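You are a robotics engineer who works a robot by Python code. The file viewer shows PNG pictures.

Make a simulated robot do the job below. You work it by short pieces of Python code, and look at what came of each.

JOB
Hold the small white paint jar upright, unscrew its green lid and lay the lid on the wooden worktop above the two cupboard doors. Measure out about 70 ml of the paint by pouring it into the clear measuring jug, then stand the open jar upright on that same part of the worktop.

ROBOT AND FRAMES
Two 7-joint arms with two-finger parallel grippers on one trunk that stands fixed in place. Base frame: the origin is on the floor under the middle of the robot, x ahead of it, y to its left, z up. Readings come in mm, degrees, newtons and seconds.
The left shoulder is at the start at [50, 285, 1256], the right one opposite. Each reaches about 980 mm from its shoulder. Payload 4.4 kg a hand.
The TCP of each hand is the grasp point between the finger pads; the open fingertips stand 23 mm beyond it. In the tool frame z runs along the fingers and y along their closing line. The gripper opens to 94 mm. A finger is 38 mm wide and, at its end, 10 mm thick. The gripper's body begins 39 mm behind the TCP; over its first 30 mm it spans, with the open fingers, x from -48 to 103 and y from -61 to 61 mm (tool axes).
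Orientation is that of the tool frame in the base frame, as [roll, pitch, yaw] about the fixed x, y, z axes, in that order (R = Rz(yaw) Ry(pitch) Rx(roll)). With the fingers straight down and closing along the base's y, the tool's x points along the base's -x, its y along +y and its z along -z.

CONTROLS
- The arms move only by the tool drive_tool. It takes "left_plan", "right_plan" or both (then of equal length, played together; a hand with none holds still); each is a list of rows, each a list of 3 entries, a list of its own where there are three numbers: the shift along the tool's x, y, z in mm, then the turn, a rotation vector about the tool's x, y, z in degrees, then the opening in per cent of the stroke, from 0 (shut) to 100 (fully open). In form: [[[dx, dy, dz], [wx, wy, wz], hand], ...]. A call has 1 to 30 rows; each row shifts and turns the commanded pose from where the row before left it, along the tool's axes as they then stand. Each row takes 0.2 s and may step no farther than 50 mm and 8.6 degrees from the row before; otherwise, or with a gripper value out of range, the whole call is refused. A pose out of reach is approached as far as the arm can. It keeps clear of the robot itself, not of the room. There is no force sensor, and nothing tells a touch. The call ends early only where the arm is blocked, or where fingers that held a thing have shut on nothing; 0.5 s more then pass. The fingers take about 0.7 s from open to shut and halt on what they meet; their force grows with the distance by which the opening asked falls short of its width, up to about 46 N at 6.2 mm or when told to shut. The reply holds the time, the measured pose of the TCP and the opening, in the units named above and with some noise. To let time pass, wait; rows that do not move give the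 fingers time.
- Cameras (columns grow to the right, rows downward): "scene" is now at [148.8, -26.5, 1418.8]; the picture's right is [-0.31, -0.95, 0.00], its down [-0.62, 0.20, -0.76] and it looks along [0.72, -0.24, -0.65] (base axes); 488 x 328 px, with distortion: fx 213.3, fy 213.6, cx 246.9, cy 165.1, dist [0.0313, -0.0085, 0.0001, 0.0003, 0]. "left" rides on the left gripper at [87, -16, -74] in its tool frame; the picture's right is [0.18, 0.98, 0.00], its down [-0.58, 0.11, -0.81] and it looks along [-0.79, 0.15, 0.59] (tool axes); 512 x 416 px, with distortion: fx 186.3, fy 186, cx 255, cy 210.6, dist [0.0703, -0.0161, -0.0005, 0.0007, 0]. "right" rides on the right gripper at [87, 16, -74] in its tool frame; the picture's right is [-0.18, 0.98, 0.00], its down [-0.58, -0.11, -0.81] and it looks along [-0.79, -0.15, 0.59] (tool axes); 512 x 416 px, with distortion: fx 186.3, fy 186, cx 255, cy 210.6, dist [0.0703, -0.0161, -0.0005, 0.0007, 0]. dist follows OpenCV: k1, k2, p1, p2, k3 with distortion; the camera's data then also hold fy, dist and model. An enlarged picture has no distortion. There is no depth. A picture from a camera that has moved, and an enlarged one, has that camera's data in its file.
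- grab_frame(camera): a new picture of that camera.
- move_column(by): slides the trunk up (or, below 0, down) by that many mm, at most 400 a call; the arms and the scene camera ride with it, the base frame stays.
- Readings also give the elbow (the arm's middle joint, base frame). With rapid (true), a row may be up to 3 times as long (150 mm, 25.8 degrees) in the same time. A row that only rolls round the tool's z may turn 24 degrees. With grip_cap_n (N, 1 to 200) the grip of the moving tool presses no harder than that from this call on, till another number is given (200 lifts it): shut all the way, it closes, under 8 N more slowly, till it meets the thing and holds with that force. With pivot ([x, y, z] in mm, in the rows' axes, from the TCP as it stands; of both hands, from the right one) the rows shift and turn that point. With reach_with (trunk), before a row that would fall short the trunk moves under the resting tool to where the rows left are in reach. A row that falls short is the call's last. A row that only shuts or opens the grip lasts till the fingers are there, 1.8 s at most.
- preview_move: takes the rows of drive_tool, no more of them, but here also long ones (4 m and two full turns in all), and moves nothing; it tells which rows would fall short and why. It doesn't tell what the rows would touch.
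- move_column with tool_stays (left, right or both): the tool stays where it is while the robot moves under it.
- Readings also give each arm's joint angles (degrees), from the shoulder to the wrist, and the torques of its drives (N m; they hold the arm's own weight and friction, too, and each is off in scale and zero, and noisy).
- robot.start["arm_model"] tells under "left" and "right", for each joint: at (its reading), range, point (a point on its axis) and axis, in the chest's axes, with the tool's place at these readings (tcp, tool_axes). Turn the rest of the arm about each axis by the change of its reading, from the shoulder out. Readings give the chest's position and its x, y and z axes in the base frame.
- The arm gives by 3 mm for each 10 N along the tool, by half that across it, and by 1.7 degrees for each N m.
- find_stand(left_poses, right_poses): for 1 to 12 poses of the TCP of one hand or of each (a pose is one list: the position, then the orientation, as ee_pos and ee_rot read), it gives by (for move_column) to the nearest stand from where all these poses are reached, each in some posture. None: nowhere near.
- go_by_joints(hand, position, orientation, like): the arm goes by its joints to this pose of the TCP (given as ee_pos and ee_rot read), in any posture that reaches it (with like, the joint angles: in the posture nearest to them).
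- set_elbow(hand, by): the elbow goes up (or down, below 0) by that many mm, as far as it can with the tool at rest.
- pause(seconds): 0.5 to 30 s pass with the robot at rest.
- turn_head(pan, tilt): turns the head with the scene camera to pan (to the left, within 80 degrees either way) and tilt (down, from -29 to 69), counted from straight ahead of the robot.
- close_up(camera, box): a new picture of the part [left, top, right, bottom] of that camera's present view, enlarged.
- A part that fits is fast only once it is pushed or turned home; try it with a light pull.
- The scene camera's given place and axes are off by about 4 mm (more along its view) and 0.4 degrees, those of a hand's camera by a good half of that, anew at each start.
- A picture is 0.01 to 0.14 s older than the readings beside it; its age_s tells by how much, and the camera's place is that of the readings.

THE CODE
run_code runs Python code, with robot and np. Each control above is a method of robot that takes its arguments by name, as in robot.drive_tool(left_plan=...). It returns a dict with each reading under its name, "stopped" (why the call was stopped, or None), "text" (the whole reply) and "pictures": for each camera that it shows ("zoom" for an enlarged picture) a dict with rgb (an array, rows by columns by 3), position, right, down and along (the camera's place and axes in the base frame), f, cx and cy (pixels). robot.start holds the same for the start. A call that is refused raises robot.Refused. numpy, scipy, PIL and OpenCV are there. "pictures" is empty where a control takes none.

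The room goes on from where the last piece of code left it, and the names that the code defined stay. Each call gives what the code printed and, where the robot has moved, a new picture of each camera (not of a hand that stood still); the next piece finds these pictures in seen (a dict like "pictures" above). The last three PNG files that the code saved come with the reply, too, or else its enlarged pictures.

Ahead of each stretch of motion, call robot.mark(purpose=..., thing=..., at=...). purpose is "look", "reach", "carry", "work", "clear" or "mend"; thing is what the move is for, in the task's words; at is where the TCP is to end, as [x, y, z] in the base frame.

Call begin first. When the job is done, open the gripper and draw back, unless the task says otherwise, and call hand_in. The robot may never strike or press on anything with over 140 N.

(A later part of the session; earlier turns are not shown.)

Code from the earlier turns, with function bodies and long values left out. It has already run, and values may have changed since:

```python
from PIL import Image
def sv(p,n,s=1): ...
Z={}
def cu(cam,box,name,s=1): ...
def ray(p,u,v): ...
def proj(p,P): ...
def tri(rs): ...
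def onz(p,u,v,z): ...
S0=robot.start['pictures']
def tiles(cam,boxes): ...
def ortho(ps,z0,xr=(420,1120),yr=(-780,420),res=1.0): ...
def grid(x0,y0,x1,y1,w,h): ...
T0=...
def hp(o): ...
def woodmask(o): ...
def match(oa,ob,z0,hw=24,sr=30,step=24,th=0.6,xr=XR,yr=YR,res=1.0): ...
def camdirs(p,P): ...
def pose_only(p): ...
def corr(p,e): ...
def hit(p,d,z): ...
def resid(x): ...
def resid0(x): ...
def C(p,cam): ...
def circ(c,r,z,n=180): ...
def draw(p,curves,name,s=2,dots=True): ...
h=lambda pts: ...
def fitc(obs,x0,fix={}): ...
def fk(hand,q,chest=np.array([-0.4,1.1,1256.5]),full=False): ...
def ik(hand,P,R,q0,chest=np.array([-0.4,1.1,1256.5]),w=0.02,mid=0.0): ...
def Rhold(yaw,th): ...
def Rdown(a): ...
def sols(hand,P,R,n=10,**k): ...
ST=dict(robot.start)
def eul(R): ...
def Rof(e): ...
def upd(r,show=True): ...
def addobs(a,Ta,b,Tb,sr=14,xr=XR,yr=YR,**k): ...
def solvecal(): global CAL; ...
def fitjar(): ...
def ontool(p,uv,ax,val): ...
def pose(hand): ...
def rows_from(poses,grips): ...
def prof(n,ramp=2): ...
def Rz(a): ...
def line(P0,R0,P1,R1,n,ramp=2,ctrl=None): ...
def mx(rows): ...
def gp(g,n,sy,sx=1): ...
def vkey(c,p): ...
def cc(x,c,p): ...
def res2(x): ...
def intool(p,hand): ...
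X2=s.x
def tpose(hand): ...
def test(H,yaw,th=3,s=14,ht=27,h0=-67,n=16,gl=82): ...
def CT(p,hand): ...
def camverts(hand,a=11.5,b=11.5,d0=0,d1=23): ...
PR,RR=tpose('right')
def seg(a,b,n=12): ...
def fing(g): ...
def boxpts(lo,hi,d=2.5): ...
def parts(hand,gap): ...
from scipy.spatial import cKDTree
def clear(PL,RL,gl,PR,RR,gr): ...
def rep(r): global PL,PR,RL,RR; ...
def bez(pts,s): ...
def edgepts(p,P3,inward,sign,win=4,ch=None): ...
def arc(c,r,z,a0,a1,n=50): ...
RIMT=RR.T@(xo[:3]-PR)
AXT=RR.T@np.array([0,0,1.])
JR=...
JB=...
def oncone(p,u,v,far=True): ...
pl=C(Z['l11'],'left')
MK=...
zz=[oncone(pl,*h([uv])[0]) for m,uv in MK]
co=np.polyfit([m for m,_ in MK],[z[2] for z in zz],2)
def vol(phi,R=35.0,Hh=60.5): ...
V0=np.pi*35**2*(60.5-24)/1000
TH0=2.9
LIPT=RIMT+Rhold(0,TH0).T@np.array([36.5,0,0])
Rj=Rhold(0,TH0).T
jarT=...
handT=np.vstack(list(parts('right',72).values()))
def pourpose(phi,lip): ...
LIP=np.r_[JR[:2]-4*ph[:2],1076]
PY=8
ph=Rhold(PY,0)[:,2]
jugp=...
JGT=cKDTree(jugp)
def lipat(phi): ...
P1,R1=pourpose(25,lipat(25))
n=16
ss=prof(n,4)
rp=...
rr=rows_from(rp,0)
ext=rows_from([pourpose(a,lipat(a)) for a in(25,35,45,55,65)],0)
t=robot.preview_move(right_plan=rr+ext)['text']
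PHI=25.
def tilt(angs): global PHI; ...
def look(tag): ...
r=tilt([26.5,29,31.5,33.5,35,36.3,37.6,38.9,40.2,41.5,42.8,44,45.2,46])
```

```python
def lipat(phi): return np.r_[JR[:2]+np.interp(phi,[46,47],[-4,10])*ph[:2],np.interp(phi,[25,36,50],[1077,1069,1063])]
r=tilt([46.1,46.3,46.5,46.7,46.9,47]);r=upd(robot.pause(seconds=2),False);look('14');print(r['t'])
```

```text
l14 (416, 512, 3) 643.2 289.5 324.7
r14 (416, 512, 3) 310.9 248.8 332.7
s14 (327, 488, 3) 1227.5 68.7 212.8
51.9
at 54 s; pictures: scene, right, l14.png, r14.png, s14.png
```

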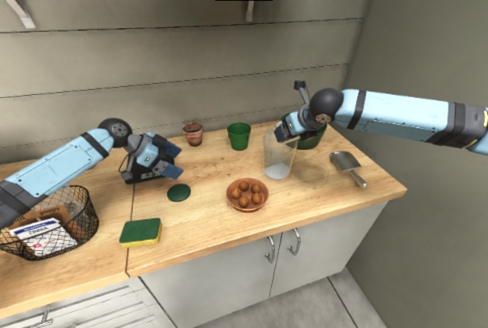

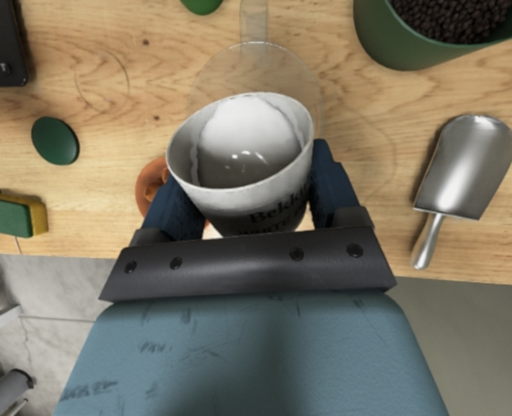

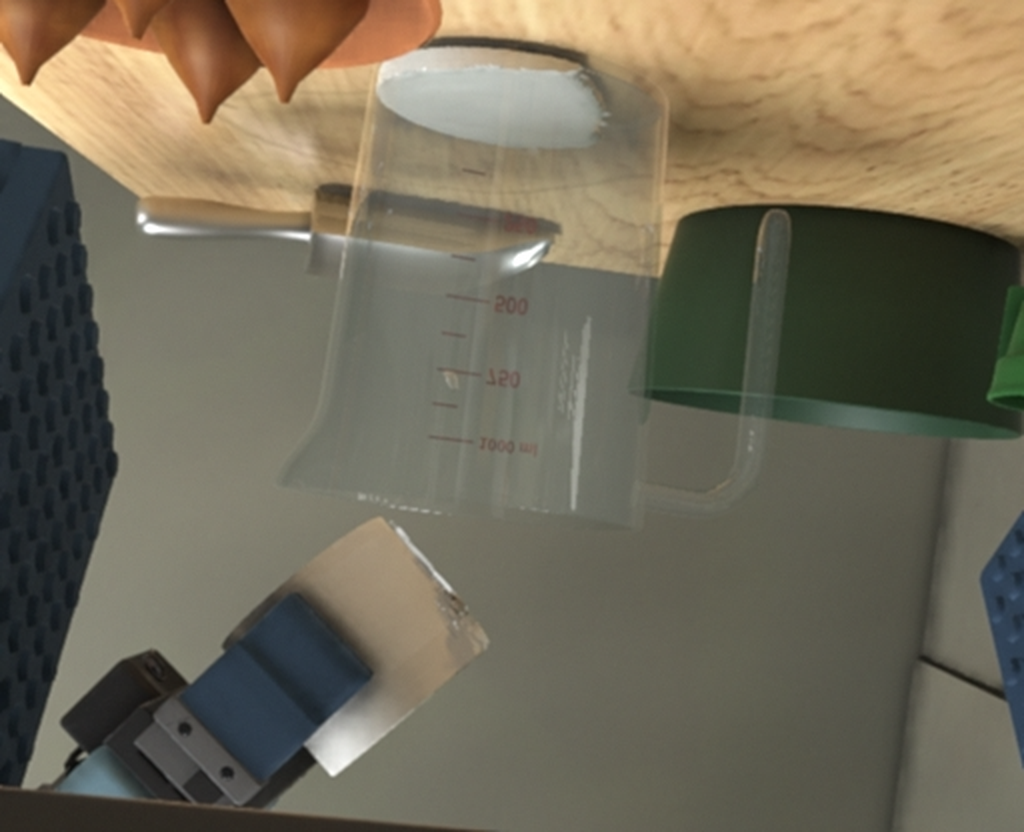

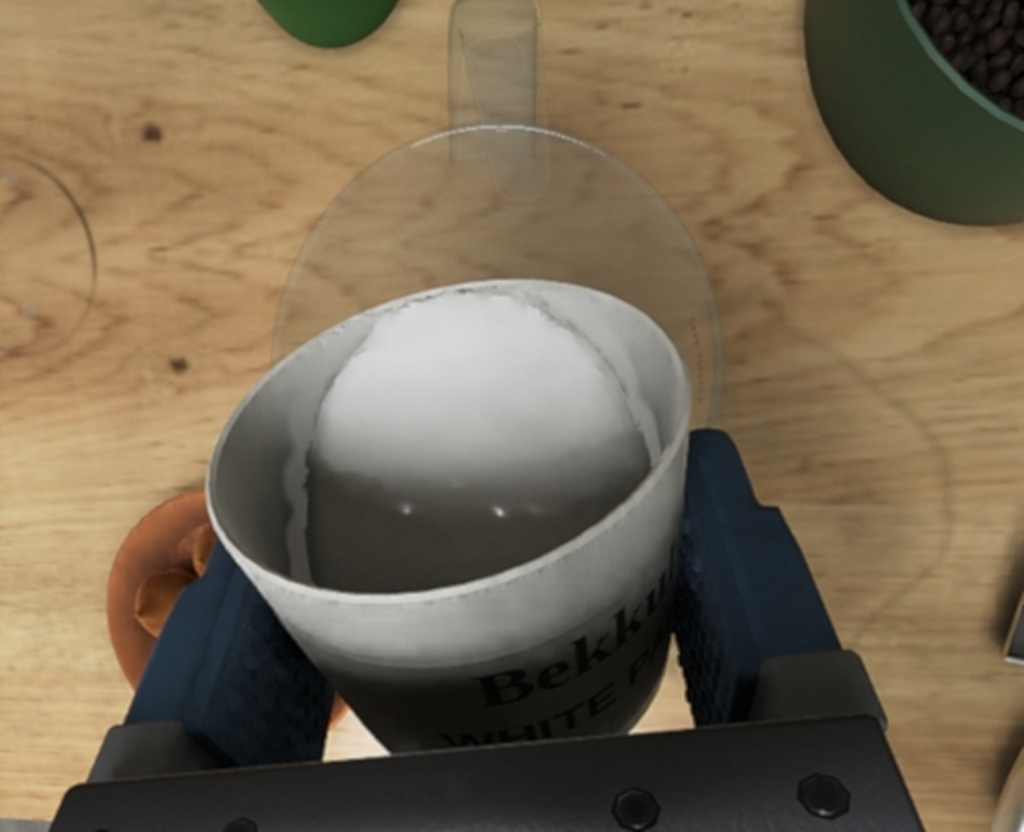

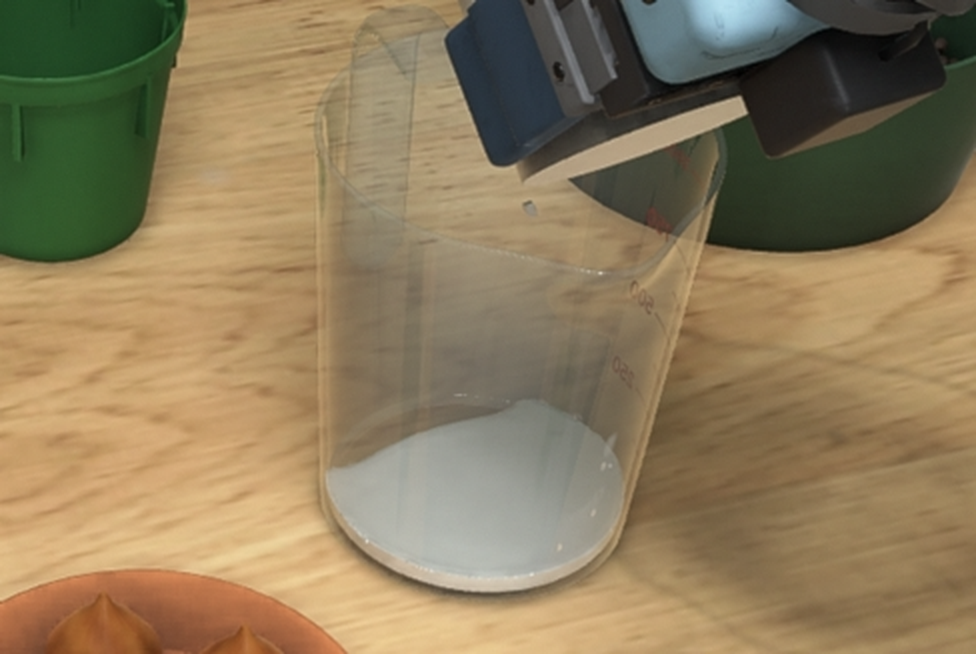

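```python
def lipat(phi): return np.r_[JR[:2]+np.interp(phi,[46,47,54],[-4,10,14])*ph[:2],np.interp(phi,[25,36,50,58],[1077,1069,1063,1058])]
r=tilt([48,49.5,51,52.5,53.5,54]);r=upd(robot.pause(seconds=6),False);print(r['t'])
cu('left',[200,108,286,178],'l15',2);cu('right',[130,60,350,240],'r15',2);cu('scene',[238,131,319,185],'s15',2)
```

```text
64.3
l15 (416, 512, 3) 1116.1 326.9 606.9
r15 (416, 512, 3) 443.6 289.8 345.9
s15 (327, 488, 3) 1289.8 53.8 206.5
at 66 s; pictures: scene, right, l15.png, r15.png, s15.png
```

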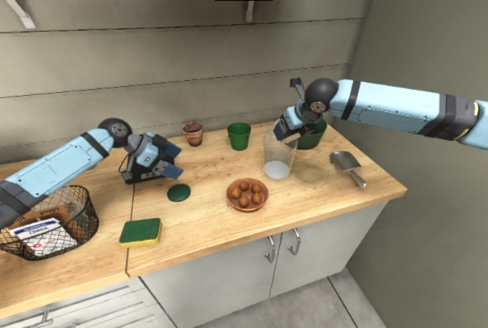

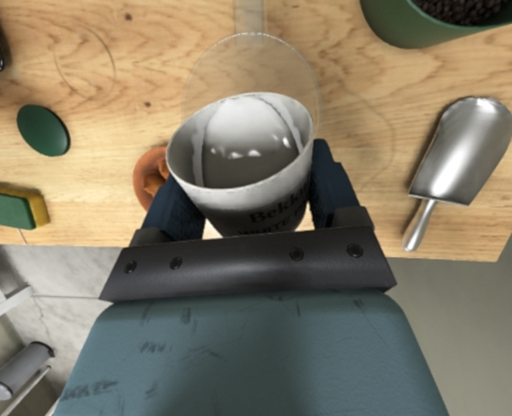

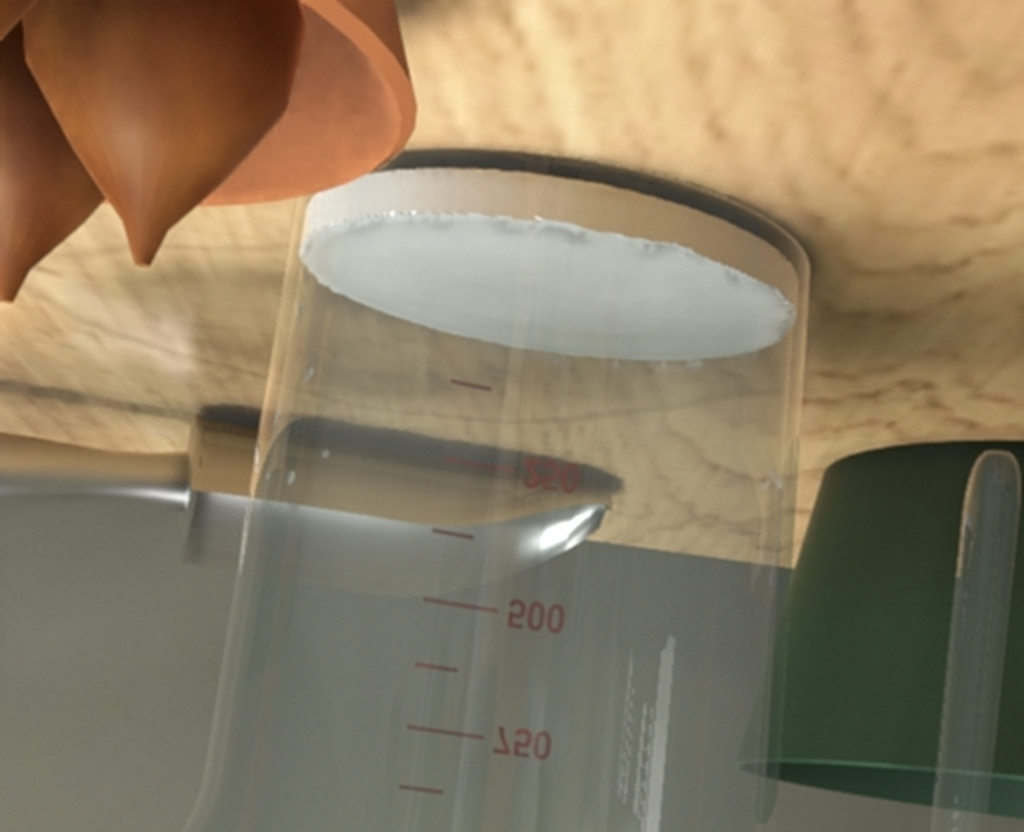

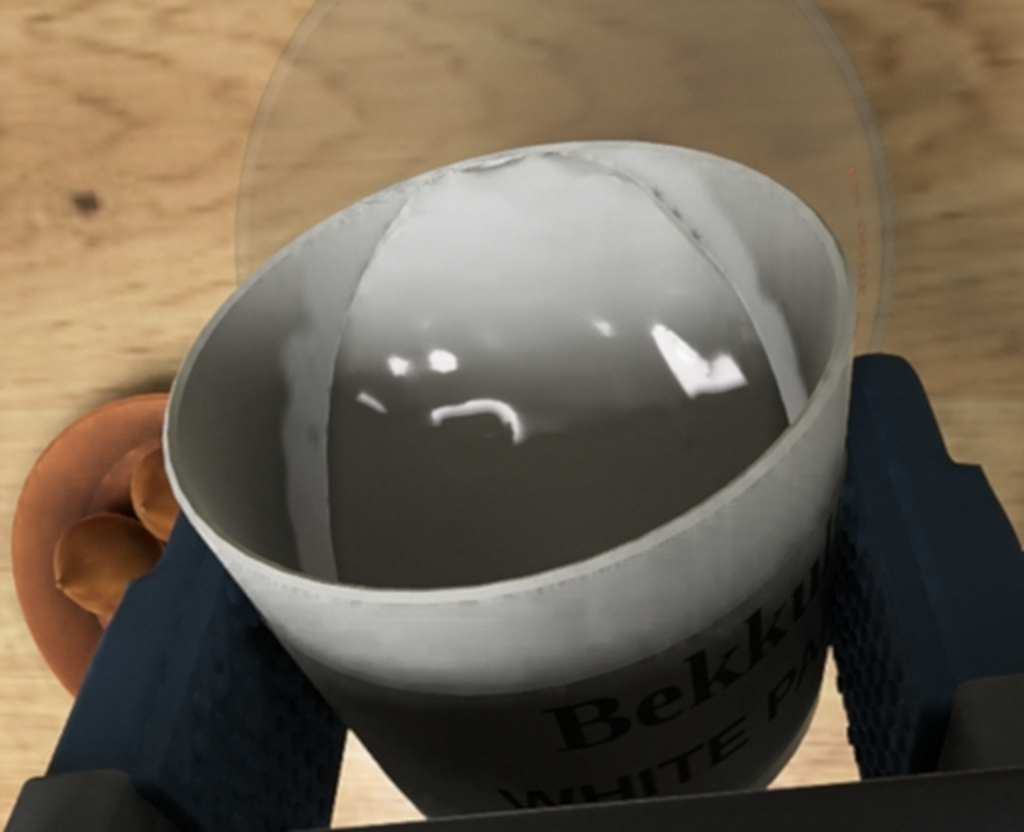

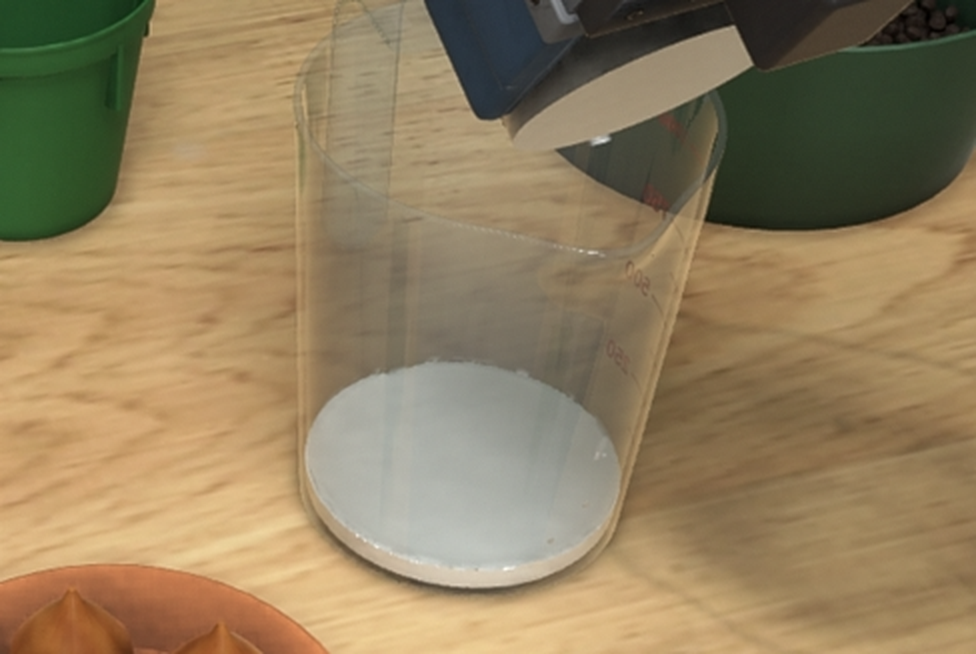

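```python
def oncone2(p,u,v,far=True,dr=0):
    o,d=ray(p,u,v);ts=np.arange(300,1000,.05);Q=o+ts[:,None]*d
    f=np.linalg.norm(Q[:,:2]-JR[:2],axis=1)-(dr+JB[3]+(JR[3]-JB[3])*(Q[:,2]-JB[2])/(JR[2]-JB[2]));i=np.where(f<0)[0];return Q[i[-1] if far else i[0]]
pl=C(Z['l15'],'left')
MK=[(125,(471,385)),(375,(453,534)),(500,(460,605)),(625,(436,667)),(750,(445,732)),(875,(421,790))]
zz=[oncone2(pl,*h([uv])[0])[2] for m,uv in MK];co=np.polyfit(zz,[m for m,_ in MK],2);print(zz,np.roots(co))
def lv(pl,z0):
    E=edgepts(pl,arc(JR,49,z0,-140,-40,30),[JR[0],JR[1],z0],1,6); zf=np.median([oncone2(pl,u,v,True,-1.7)[2] for u,v in E]);return zf
zf=lv(pl,881);print('far',zf,np.polyval(co,zf))
print('near top',[oncone2(pl,*h([uv])[0],False,-1.7)[2].round(1) for uv in[(450,212),(540,219),(640,238)]],'near floor',[oncone2(pl,*h([uv])[0],False,-1.7)[2].round(1) for uv in[(450,168),(545,174),(645,195)]])
print('width',fitc([(pl,h([(299,250),(795,315),(640,359),(470,340),(540,219)]))],np.array([682,-325,zf,49]),{2:zf}))
rep(r)
# paint plane inside the jar, from its edge on the wall
def jarlevel(name,pts):
    t=CT(Z[name],'right');up=RR.T@np.array([0,0,1.]);out=[]
    for uv in h(pts):
        o,d=ray(t,*uv);o=o-RIMT;oo=o-(o@AXT)*AXT;dd=d-(d@AXT)*AXT
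        tt=np.roots([dd@dd,2*oo@dd,oo@oo-35**2]).max();out.append((o+tt*d)@up)
    phi=np.arccos(up@AXT);head=np.array(out)+35*np.sin(phi)
    x=np.linspace(-35,35,2001);dd=np.clip(60.5+np.median(head)/np.cos(phi)-(35-x)*np.tan(phi),0,60.5);V=np.sum(dd*2*np.sqrt(35**2-x*x))*(x[1]-x[0])/1000
    return np.degrees(phi),head,V0-V
print(jarlevel('r15',[(410,195),(362,275),(335,370),(328,470),(336,570),(660,200),(715,270),(765,355),(788,420)]))
```

```text
[np.float64(889.7109008572041), np.float64(921.262848729751), np.float64(936.0212750561147), np.float64(950.1729566723974), np.float64(963.9854770693115), np.float64(977.5011963660282)] [872.94 192.39]
far 880.3506612321537 54.365837427199494
near top [np.float64(880.0), np.float64(879.9), np.float64(880.0)] near floor [np.float64(872.4), np.float64(872.2), np.float64(872.6)]
width (array([ 680.74, -324.81,  880.35,   49.51]), np.float64(1.1917244670077094))
t 64.3 stopped None
left [ 691.38   26.53 1002.91] [690.8, 26.8, 1005.4] [179.5, 45.0, 87.1] 93.8 [30.29, 0.34, 8.38, 5.37, 0.4, 0.02, 0.09] [64.1, 21.4, -66.7, 74.8, 97.0, -64.6, -51.8]
right [ 637.4  -333.64 1080.79] [635.4, -331.1, 1079.9] [179.9, -33.1, 7.8] 71.7 [17.68, 3.21, 16.49, 0.64, -0.35, 0.7, -0.07] [76.4, 59.3, -78.7, 110.0, 60.0, -68.1, -133.6]
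(np.float64(54.00117027084134), array([1.26, 1.22, 1.33, 1.32, 1.61, 1.17, 0.7 , 1.42, 1.39]), np.float64(67.75164766397364))
at 69 s; pictures: none, as the robot has not moved
```

```python
p=C(Z['l12'],'left');nrm=Rhold(PY,0)[:,1];P12=np.array([618.38,-336.37,1066.77])
def onpl(p,uv,P0,n):
    o,d=ray(p,*h([uv])[0]);return o+d*((P0-o)@n)/(d@n)
a_,b_,c_,d_=[onpl(p,uv,P12,nrm) for uv in[(396,518),(448,676),(253,741),(199,581)]]
print(np.linalg.norm(a_-b_),np.linalg.norm(c_-d_),np.linalg.norm(b_-c_),np.linalg.norm(a_-d_))
R12=Rhold(PY,TH0+24.9);print([(Rj.T@R12.T@(v-P12)).round(1) for v in(a_,b_,c_,d_)])
print('finger',[(R12.T@(onpl(p,uv,P12-nrm*46,nrm)-P12)).round(1) for uv in[(292,564),(331,669)]])
for Hh in(56,57.5,59,60.5):
  for Ri in(34.5,35):
    phi=np.radians(54);x=np.linspace(-Ri,Ri,2001);dd=np.clip(Hh+1.3/np.cos(phi)-(35-x)*np.tan(phi),0,Hh);V=np.sum(dd*2*np.sqrt(Ri**2-x*x))*(x[1]-x[0])/1000
    print(Hh,Ri,round(np.pi*Ri**2*(Hh-24)/1000,1),round(np.pi*Ri**2*(Hh-24)/1000-V,1))
ps=C(Z['s15'],'scene')
print('scene top',fitc([(ps,h([(306,455),(450,361),(621,485),(490,571),(380,545),(350,388),(560,390),(580,545)]))],np.array([682,-325,880,49.]),{0:681.7}),'floor',fitc([(ps,h([(480,586),(380,561),(560,570)]))],np.array([682,-325,873,48.]),{0:681.7,1:-324.5,3:48.3}))
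draw(ps,[PR+(RIMT+circ([0,0],36.5,-60,60)@Rj.T)@RR.T,PR+fing(73)@RR.T],'a.png')
```

```text
60.29821090770096 62.20620907585641 77.6079220726946 76.91252837832751
[array([ 51.7,   0. , -26.5]), array([51.5, -0. , 33.8]), array([-26.1,   0. ,  35.5]), array([-25.2,  -0. , -26.7])]
finger [array([-20.2, -46. ,  24.4]), array([ 16.5, -46. ,  23.5])]
56 34.5 119.7 60.7
56 35 123.2 62.0
57.5 34.5 125.3 62.7
57.5 35 128.9 64.0
59 34.5 130.9 64.6
59 35 134.7 66.0
60.5 34.5 136.5 66.4
60.5 35 140.5 67.8
scene top (array([ 681.7 , -326.38,  880.78,   48.78]), np.float64(0.3941095959620825)) floor (array([ 681.7 , -324.5 ,  874.64,   48.3 ]), np.float64(1.108179358614909))
at 69 s; pictures: a.png
```

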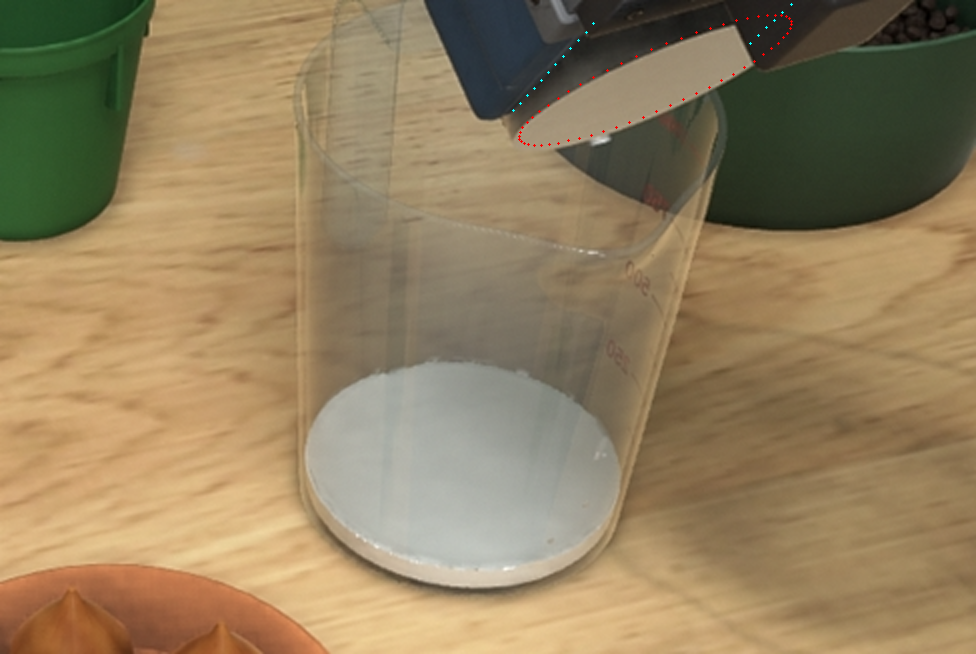

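```python
print([(a,round(vol(54,35,59.2)-vol(a,35,57+1.3/np.cos(np.radians(a))),1)) for a in(56,57,58,59)])
r=tilt([55,56.3,57.4,58.1]);r=upd(robot.pause(seconds=6),False);print(r['t'])
cu('left',[200,108,286,178],'l16',2);cu('right',[130,60,350,240],'r16',2);cu('left',[190,170,276,240],'l16b',2)
pl=C(Z['l16'],'left');zf=lv(pl,882);print(zf,np.polyval(co,zf),oncone2(pl,*h([(471,385)])[0]))
```

```text
[(56, np.float64(5.7)), (57, np.float64(8.4)), (58, np.float64(11.0)), (59, np.float64(13.6))]
79.4
l16 (416, 512, 3) 1116.1 326.9 606.9
r16 (416, 512, 3) 443.6 289.8 345.9
l16b (416, 512, 3) 1108.6 385.6 240.9
881.670638637325 64.17517734484909 [ 666.87 -373.62  889.69]
at 81 s; pictures: scene, right, l16.png, r16.png, l16b.png
```

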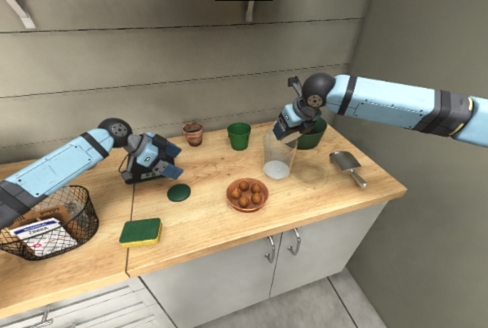

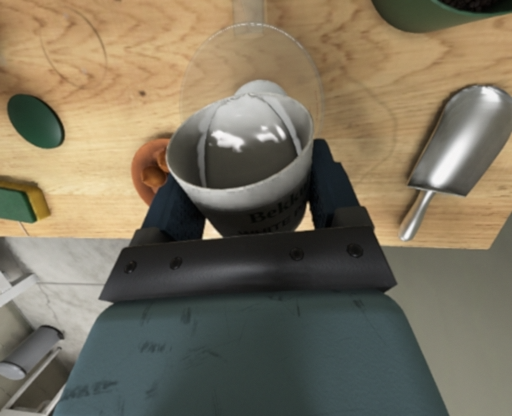

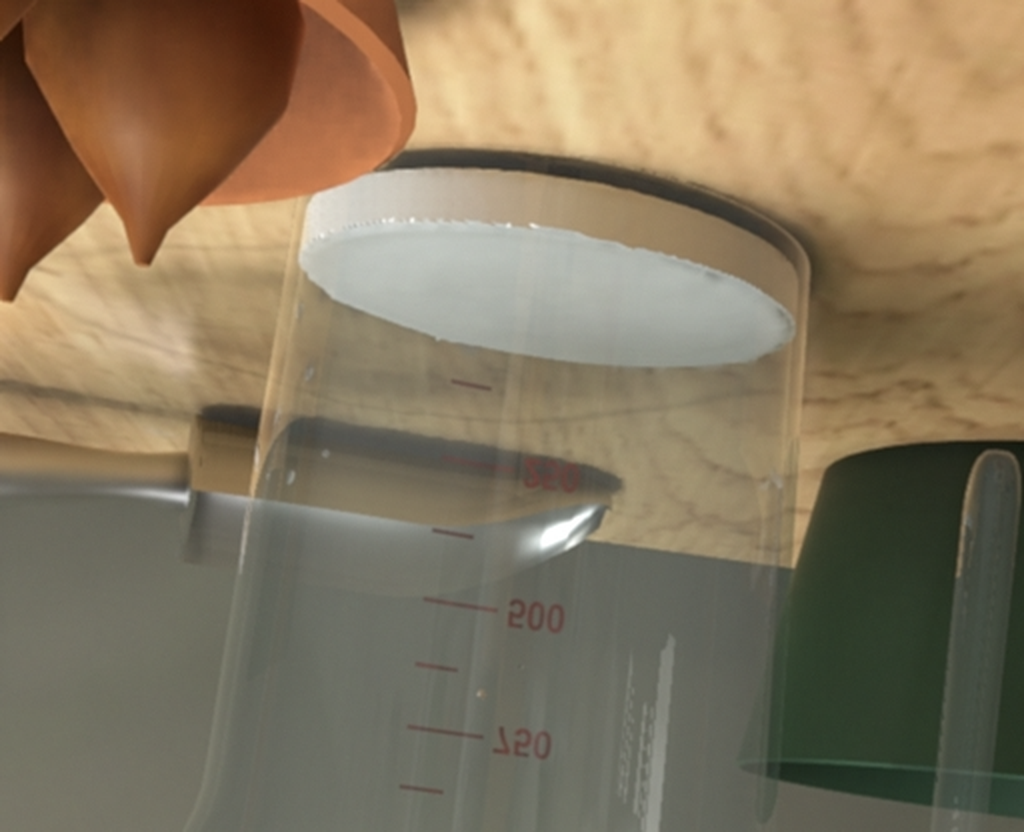

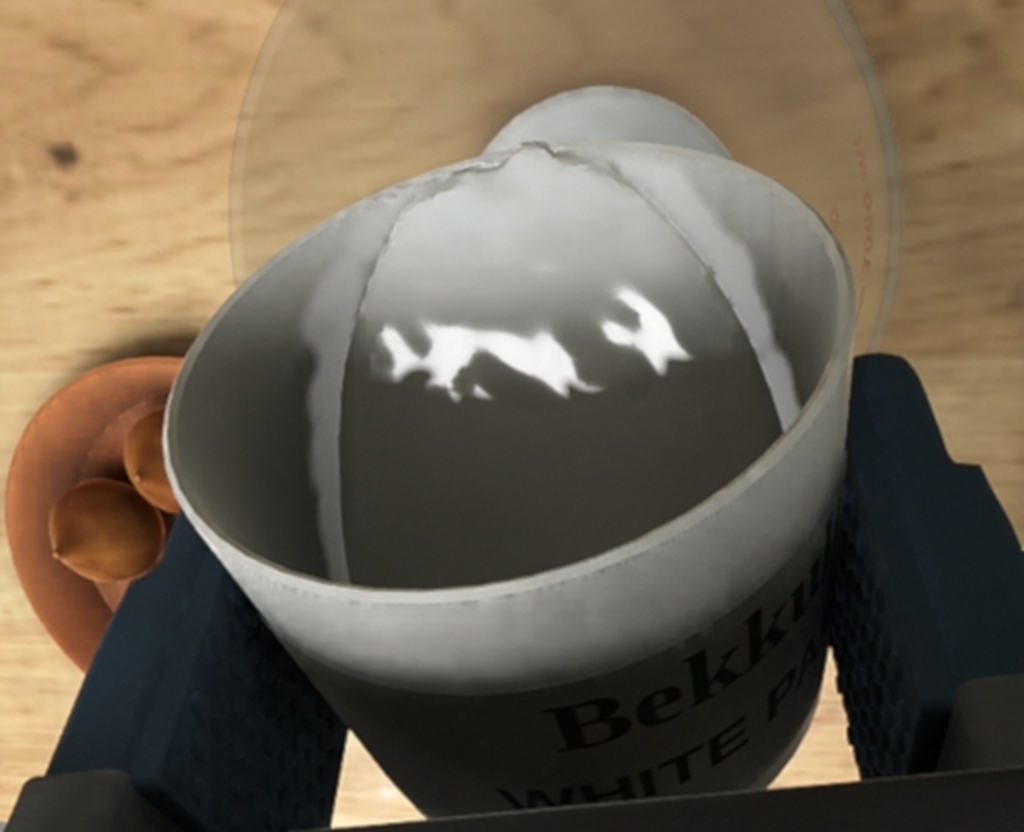

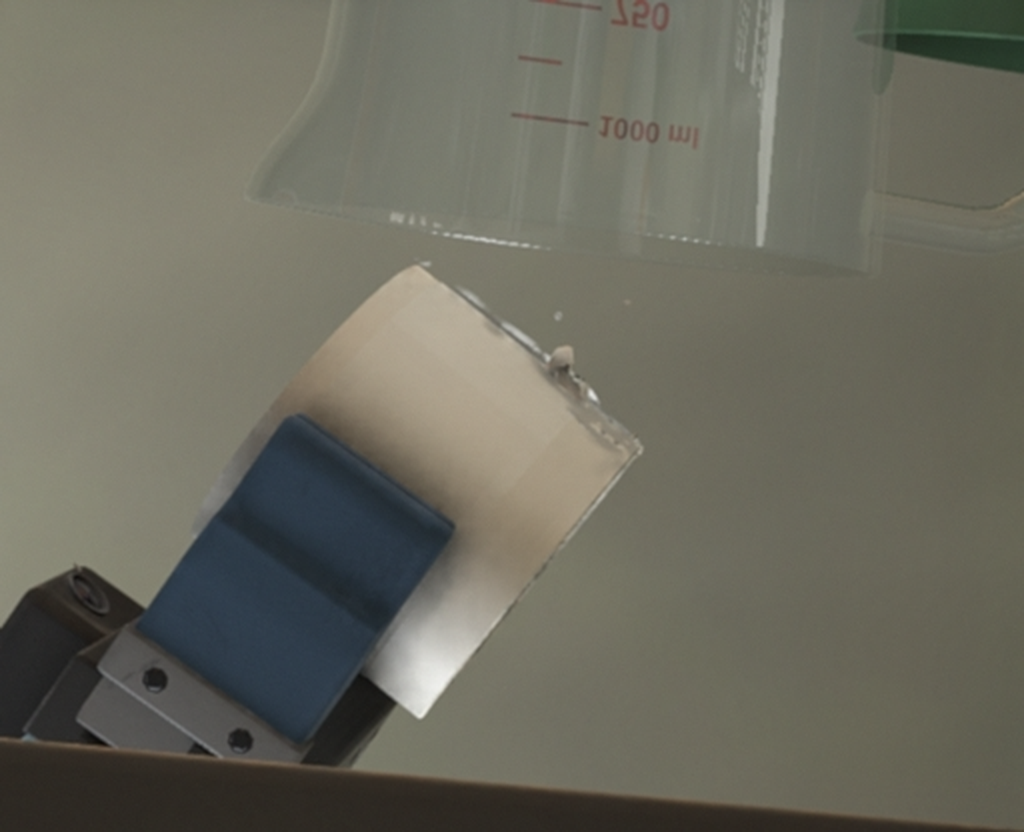

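```python
back=[57,53,47.5,41.5,35.5,29.5,23.5,18,14,12]
def lipat(phi): return np.r_[JR[:2]+14*ph[:2],np.interp(phi,[8,25,36,50,58],[1087,1080,1072,1063,1058])]
r=tilt([58.7,59.1]);r=upd(robot.pause(seconds=3),False)
r=tilt(back);r=upd(robot.pause(seconds=4),False);rep(r)
cu('left',[200,108,286,178],'l17',2);cu('right',[130,60,350,240],'r17',2);cu('left',[190,170,276,240],'l17b',2)
pl=C(Z['l17'],'left');zf=lv(pl,882);print(zf,np.polyval(co,zf),oncone2(pl,*h([(471,385)])[0]))
```

```text
t 94.6 stopped None
left [ 691.38   26.53 1002.91] [690.8, 26.8, 1005.5] [179.5, 45.0, 87.1] 93.8 [30.25, 0.54, 7.93, 4.88, 0.43, -0.07, 0.01] [64.1, 21.4, -66.7, 74.8, 97.0, -64.6, -51.8]
right [ 636.12 -331.35 1059.08] [636.9, -330.9, 1059.2] [179.9, -75.1, 8.1] 71.3 [15.15, 8.16, 15.09, 2.38, -0.61, 0.26, -0.11] [55.0, 63.6, -71.7, 116.9, -3.5, -44.1, -98.0]
l17 (416, 512, 3) 1116.1 326.9 606.9
r17 (416, 512, 3) 443.6 289.8 345.9
l17b (416, 512, 3) 1108.6 385.6 240.9
881.794255850487 65.09573543593501 [ 666.87 -373.62  889.71]
at 95 s; pictures: scene, right, l17.png, r17.png, l17b.png
```

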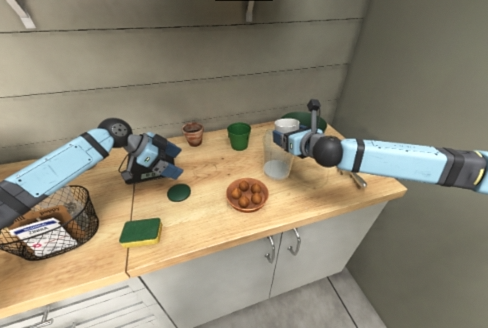

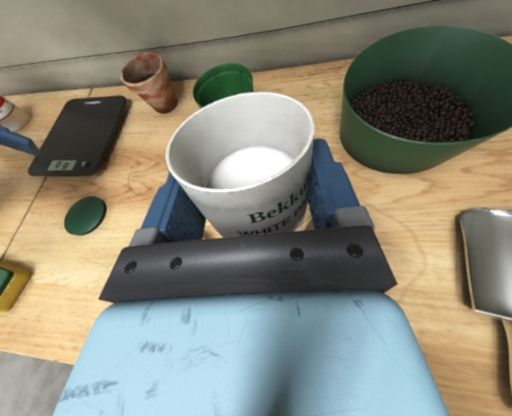

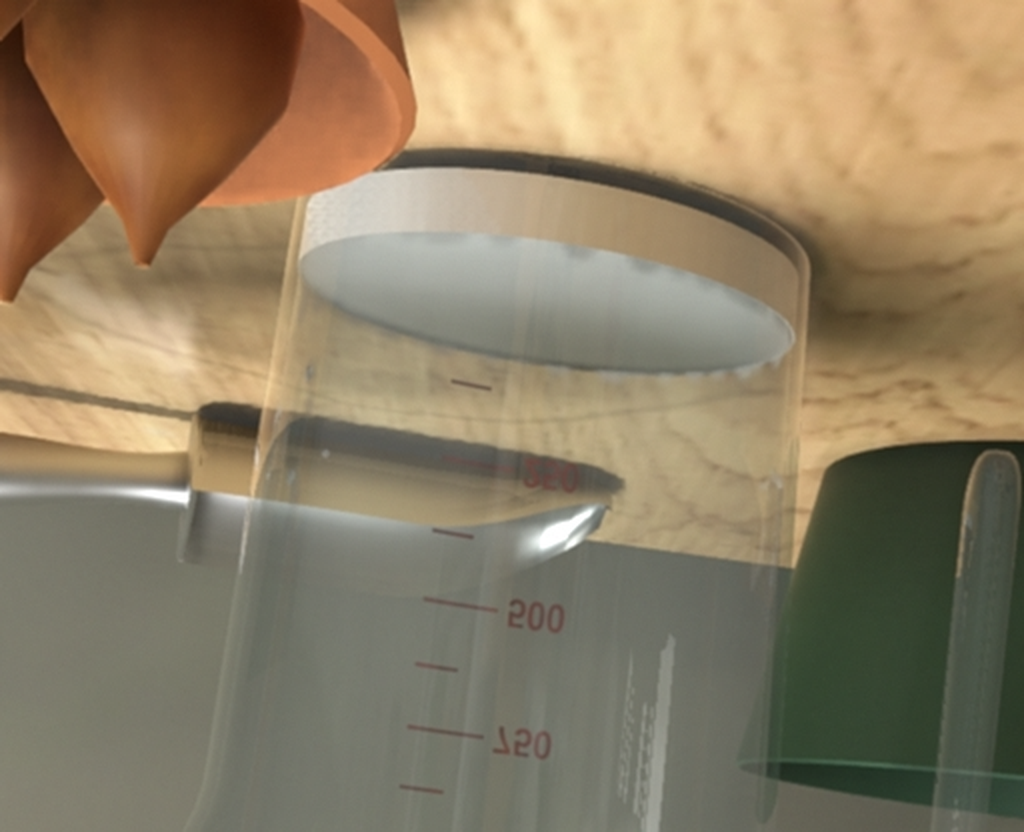

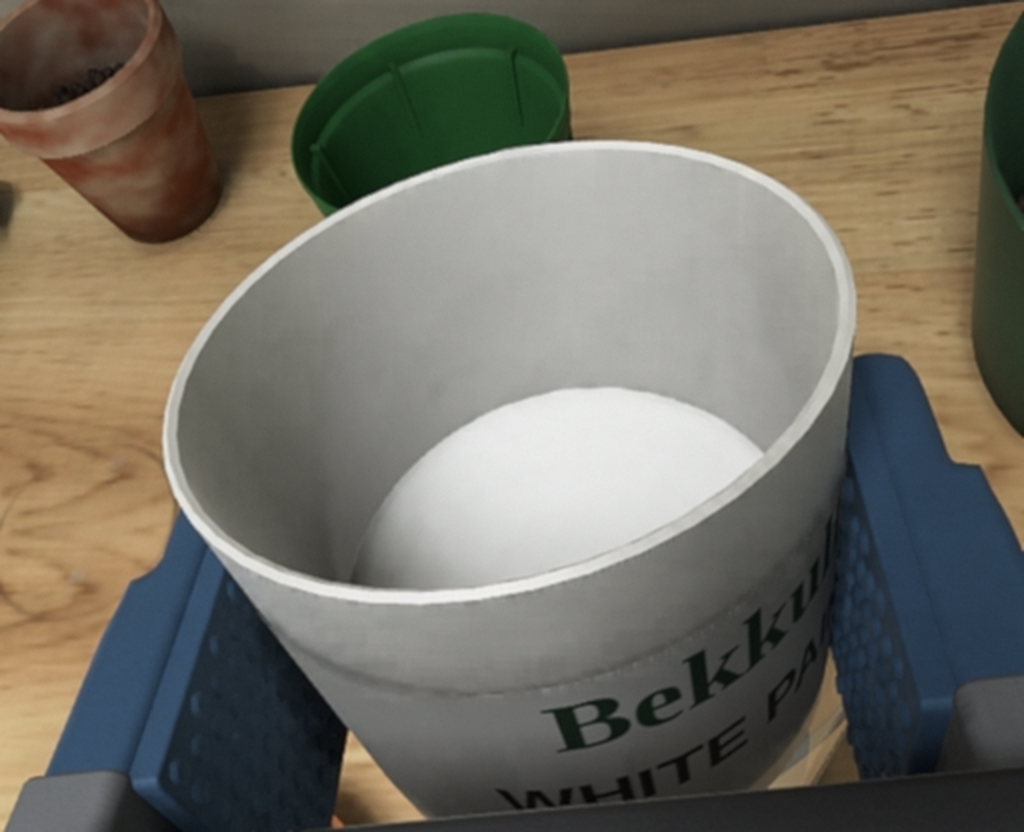

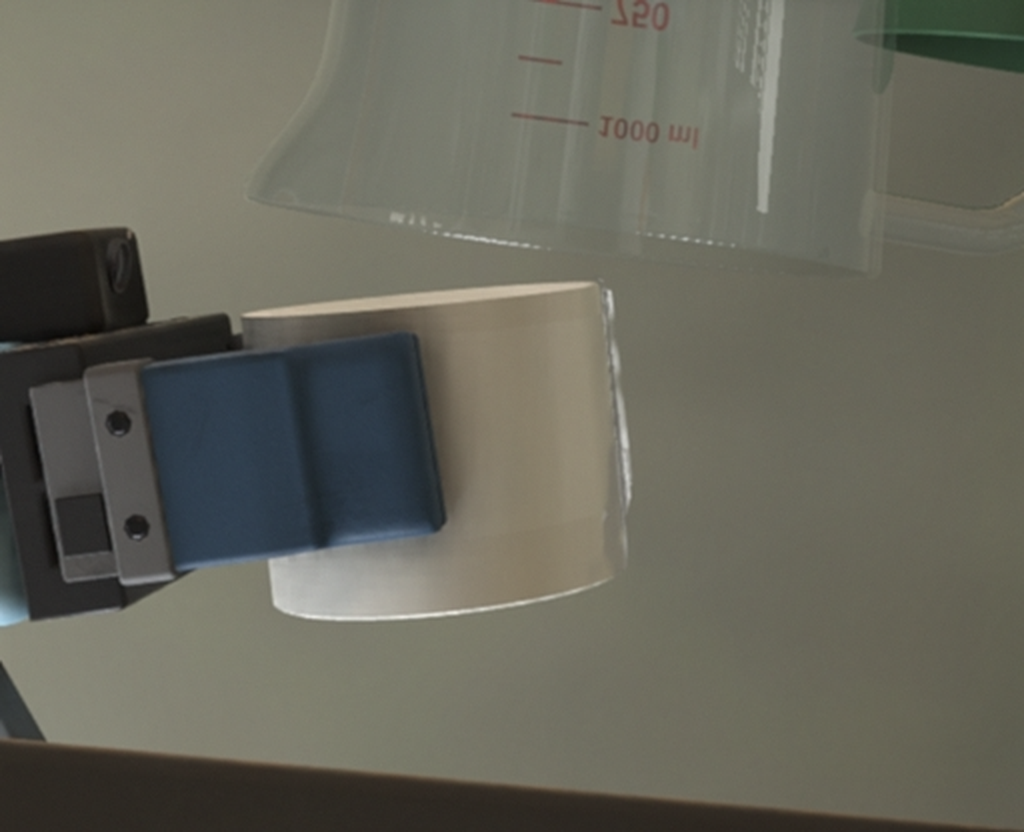

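```python
pl=C(Z['l17'],'left')
zn=[oncone2(pl,*h([uv])[0],False,-1.7)[2].round(2) for uv in[(430,231),(540,238),(640,255)]];zf=[oncone2(pl,*h([uv])[0],True,-1.7)[2].round(2) for uv in[(470,353),(570,369),(400,334)]]
print(zn,np.polyval(co,zn),zf,np.polyval(co,zf))
ph_,head,_=jarlevel('r17',[(595,387),(500,408),(420,458),(380,510),(690,404),(755,447)]);dep=-(np.median(head)-35*np.sin(np.radians(ph_)))/np.cos(np.radians(ph_));print(ph_,head,dep,(dep-24)*np.pi*35**2/1000)
Image.fromarray(Z['l17']['rgb'][65:210,140:410]).resize((1080,580),Image.BICUBIC).save('a.png')
o=ortho([C(p,'scene') for p in T0['scene']],869.3); o2=ortho([cc(X2,'right',p) for p in T0['right']],869.3)
T3=tiles('right',[[0,230,130,416],[380,100,512,260],[380,250,512,416]])
Image.fromarray(np.vstack([o[480:700,300:1000],o2[480:700,300:1000]])).resize((1400,880),Image.BICUBIC).save('o.png')
print([onz(C(Z['r1'],'right'),*h([uv])[0],869.3) for uv in[(212,293),(500,428),(900,600),(1010,645)]])
print([onz(C(Z['lf1'],'left'),*h([uv])[0],869.3) for uv in[(582,515),(780,330),(1020,108)]])
```

```text
[np.float64(883.29), np.float64(883.14), np.float64(882.89)] [76.26 75.14 73.27] [np.float64(883.64), np.float64(883.28), np.float64(883.77)] [78.88 76.19 79.85]
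12.001397663648056 [-35.17 -35.54 -35.55 -36.3  -34.91 -34.97] 43.58294046973739 75.3639868463812
[array([462.18, 174.29, 869.3 ]), array([457.53, -53.24, 869.3 ]), array([ 459.78, -239.03,  869.3 ]), array([ 460.97, -273.96,  869.3 ])]
[array([458.64, 396.21, 869.3 ]), array([460.66, 176.07, 869.3 ]), array([461.4 ,  25.24, 869.3 ])]
at 95 s; pictures: a.png, o.png
```

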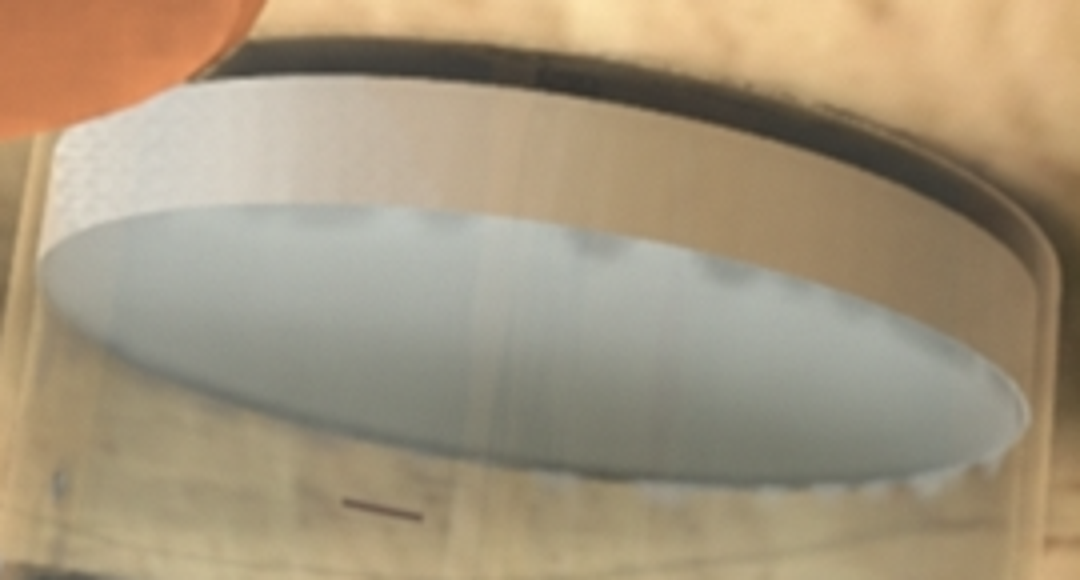

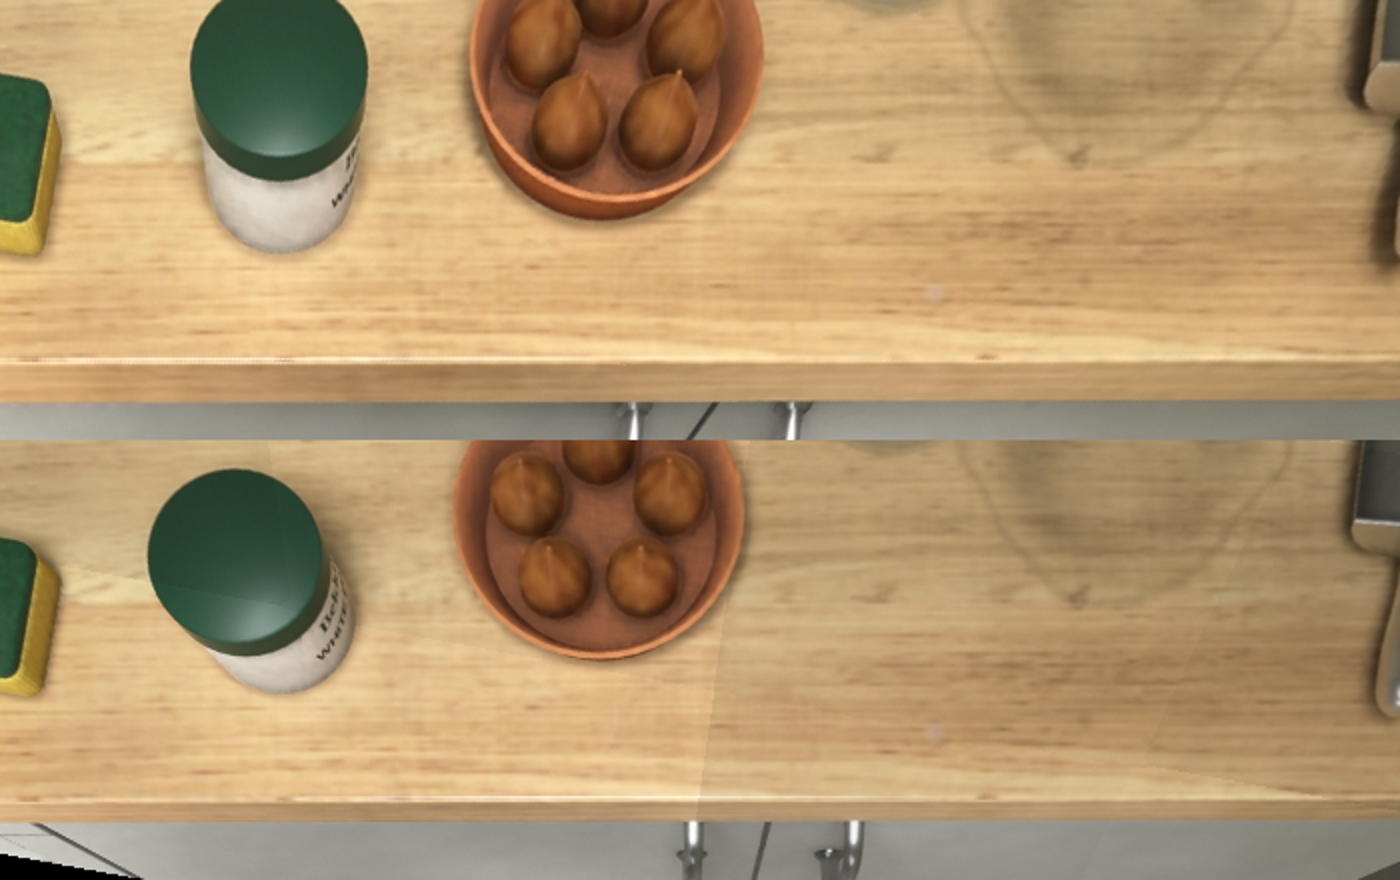

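```python
P0=np.array([636.5,-331.1,1059.1]);PE=np.array([501,-372,896.5])
n=16;ss=prof(n,4)
cp=[P0,P0+[-90,-12,18],[492,-368,1085],[496,-372,960],PE+[-1,0,25],PE]
rp=[(bez(cp,s),Rhold(PY*(1-s),TH0+12*(1-min(1,s/.7)))) for s in ss];rp[0]=(P0,RR)
for P,R in rp:
    hp_=P+handT@R.T;low=hp_[hp_[:,2]<869.5]
    print(P.round(0),JGT.query(P+jarT@R.T)[0].min().round(1),JGT.query(hp_)[0].min().round(1),low[:,0].max().round(1) if len(low) else None)
rr=rows_from(rp,0);print(mx(rr))
ext=rows_from([rp[-1],(PE+[-60,0,15],Rhold(0,3)),(PE+[-90,0,90],Rhold(0,12))],100)
t=robot.preview_move(right_plan=rr+ext)['text'];print(t)
q,e=ik('right',PE,Rhold(0,3),np.array(ST['right_joint angles']));print(q,fk('right',q,full=True)[2][3])
```

```text
[ 636. -331. 1059.] 15.0 20.1 None
[ 629. -332. 1061.] 15.2 21.4 None
[ 615. -334. 1063.] 15.7 24.4 None
[ 595. -338. 1066.] 16.3 31.3 None
[ 572. -343. 1067.] 16.7 40.8 None
[ 548. -350. 1062.] 25.0 53.5 None
[ 530. -356. 1051.] 39.5 65.4 None
[ 517. -361. 1034.] 51.7 75.0 None
[ 508. -365. 1012.] 60.1 81.0 None
[ 503. -368.  989.] 65.6 85.9 None
[ 500. -370.  965.] 71.0 93.9 None
[ 499. -371.  943.] 80.0 104.0 None
[ 500. -372.  923.] 82.6 107.9 None
[ 500. -372.  911.] 84.7 110.9 452.3
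[ 501. -372.  903.] 86.8 113.4 453.0
[ 501. -372.  899.] 88.4 115.0 453.4
[ 501. -372.  896.] 89.2 115.8 453.5
(np.float64(25.11925548259741), np.float64(1.5765214048657887), 16)
every row is in reach
[ 32.51  67.05 -81.77 116.83 -55.88 -61.69 -59.69] [ 149.88 -662.96 1104.58]
at 95 s; pictures: scene
```

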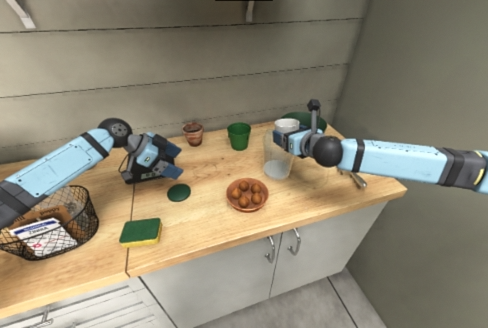

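```python
o_,d_=ray(C(S0['scene'],'scene'),350,65);wall=(o_+d_*(1040-o_[0])/d_[0])[1];print(wall,ST['right_elbow'],onz(C(S0['scene'],'scene'),370,295,0))
if wall<-790:
    robot.mark(purpose='carry',thing='open paint jar, to the worktop',at=[501,-372,895])
    r=upd(robot.drive_tool(right_plan=rr),False);rep(r);print(r['right_elbow'])
    cu('right',[60,40,460,365],'r18',2)
    uv=proj(C(S0['scene'],'scene'),[490,-372,890])[0];cu('scene',[int(uv[0]-45),int(uv[1]-32),int(uv[0]+45),int(uv[1]+28)],'s18',2)
```

```text
-847.5643725646978 [220.1, -653.4, 1141.0] [ 365.1  -881.54    0.  ]
t 98.2 stopped None
left [ 691.38   26.63 1003.01] [690.8, 26.8, 1005.5] [179.5, 45.0, 87.1] 93.8 [29.59, 0.11, 8.83, 4.56, 0.4, 0.03, -0.02] [64.1, 21.4, -66.7, 74.8, 97.0, -64.6, -51.8]
right [ 502.65 -372.4   898.09] [501.8, -372.4, 898.2] [-178.5, -87.1, -1.6] 71.3 [9.54, 14.18, 10.71, 4.25, -0.63, -0.74, -0.1] [28.4, 66.7, -76.7, 117.0, -56.2, -60.4, -60.9]
[143.9, -663.6, 1100.2]
r18 (416, 512, 3) 248.0 250.5 217.4
s18 (327, 488, 3) 1167.7 -126.0 -26.6
at 98 s; pictures: scene, right, r18.png, s18.png
```

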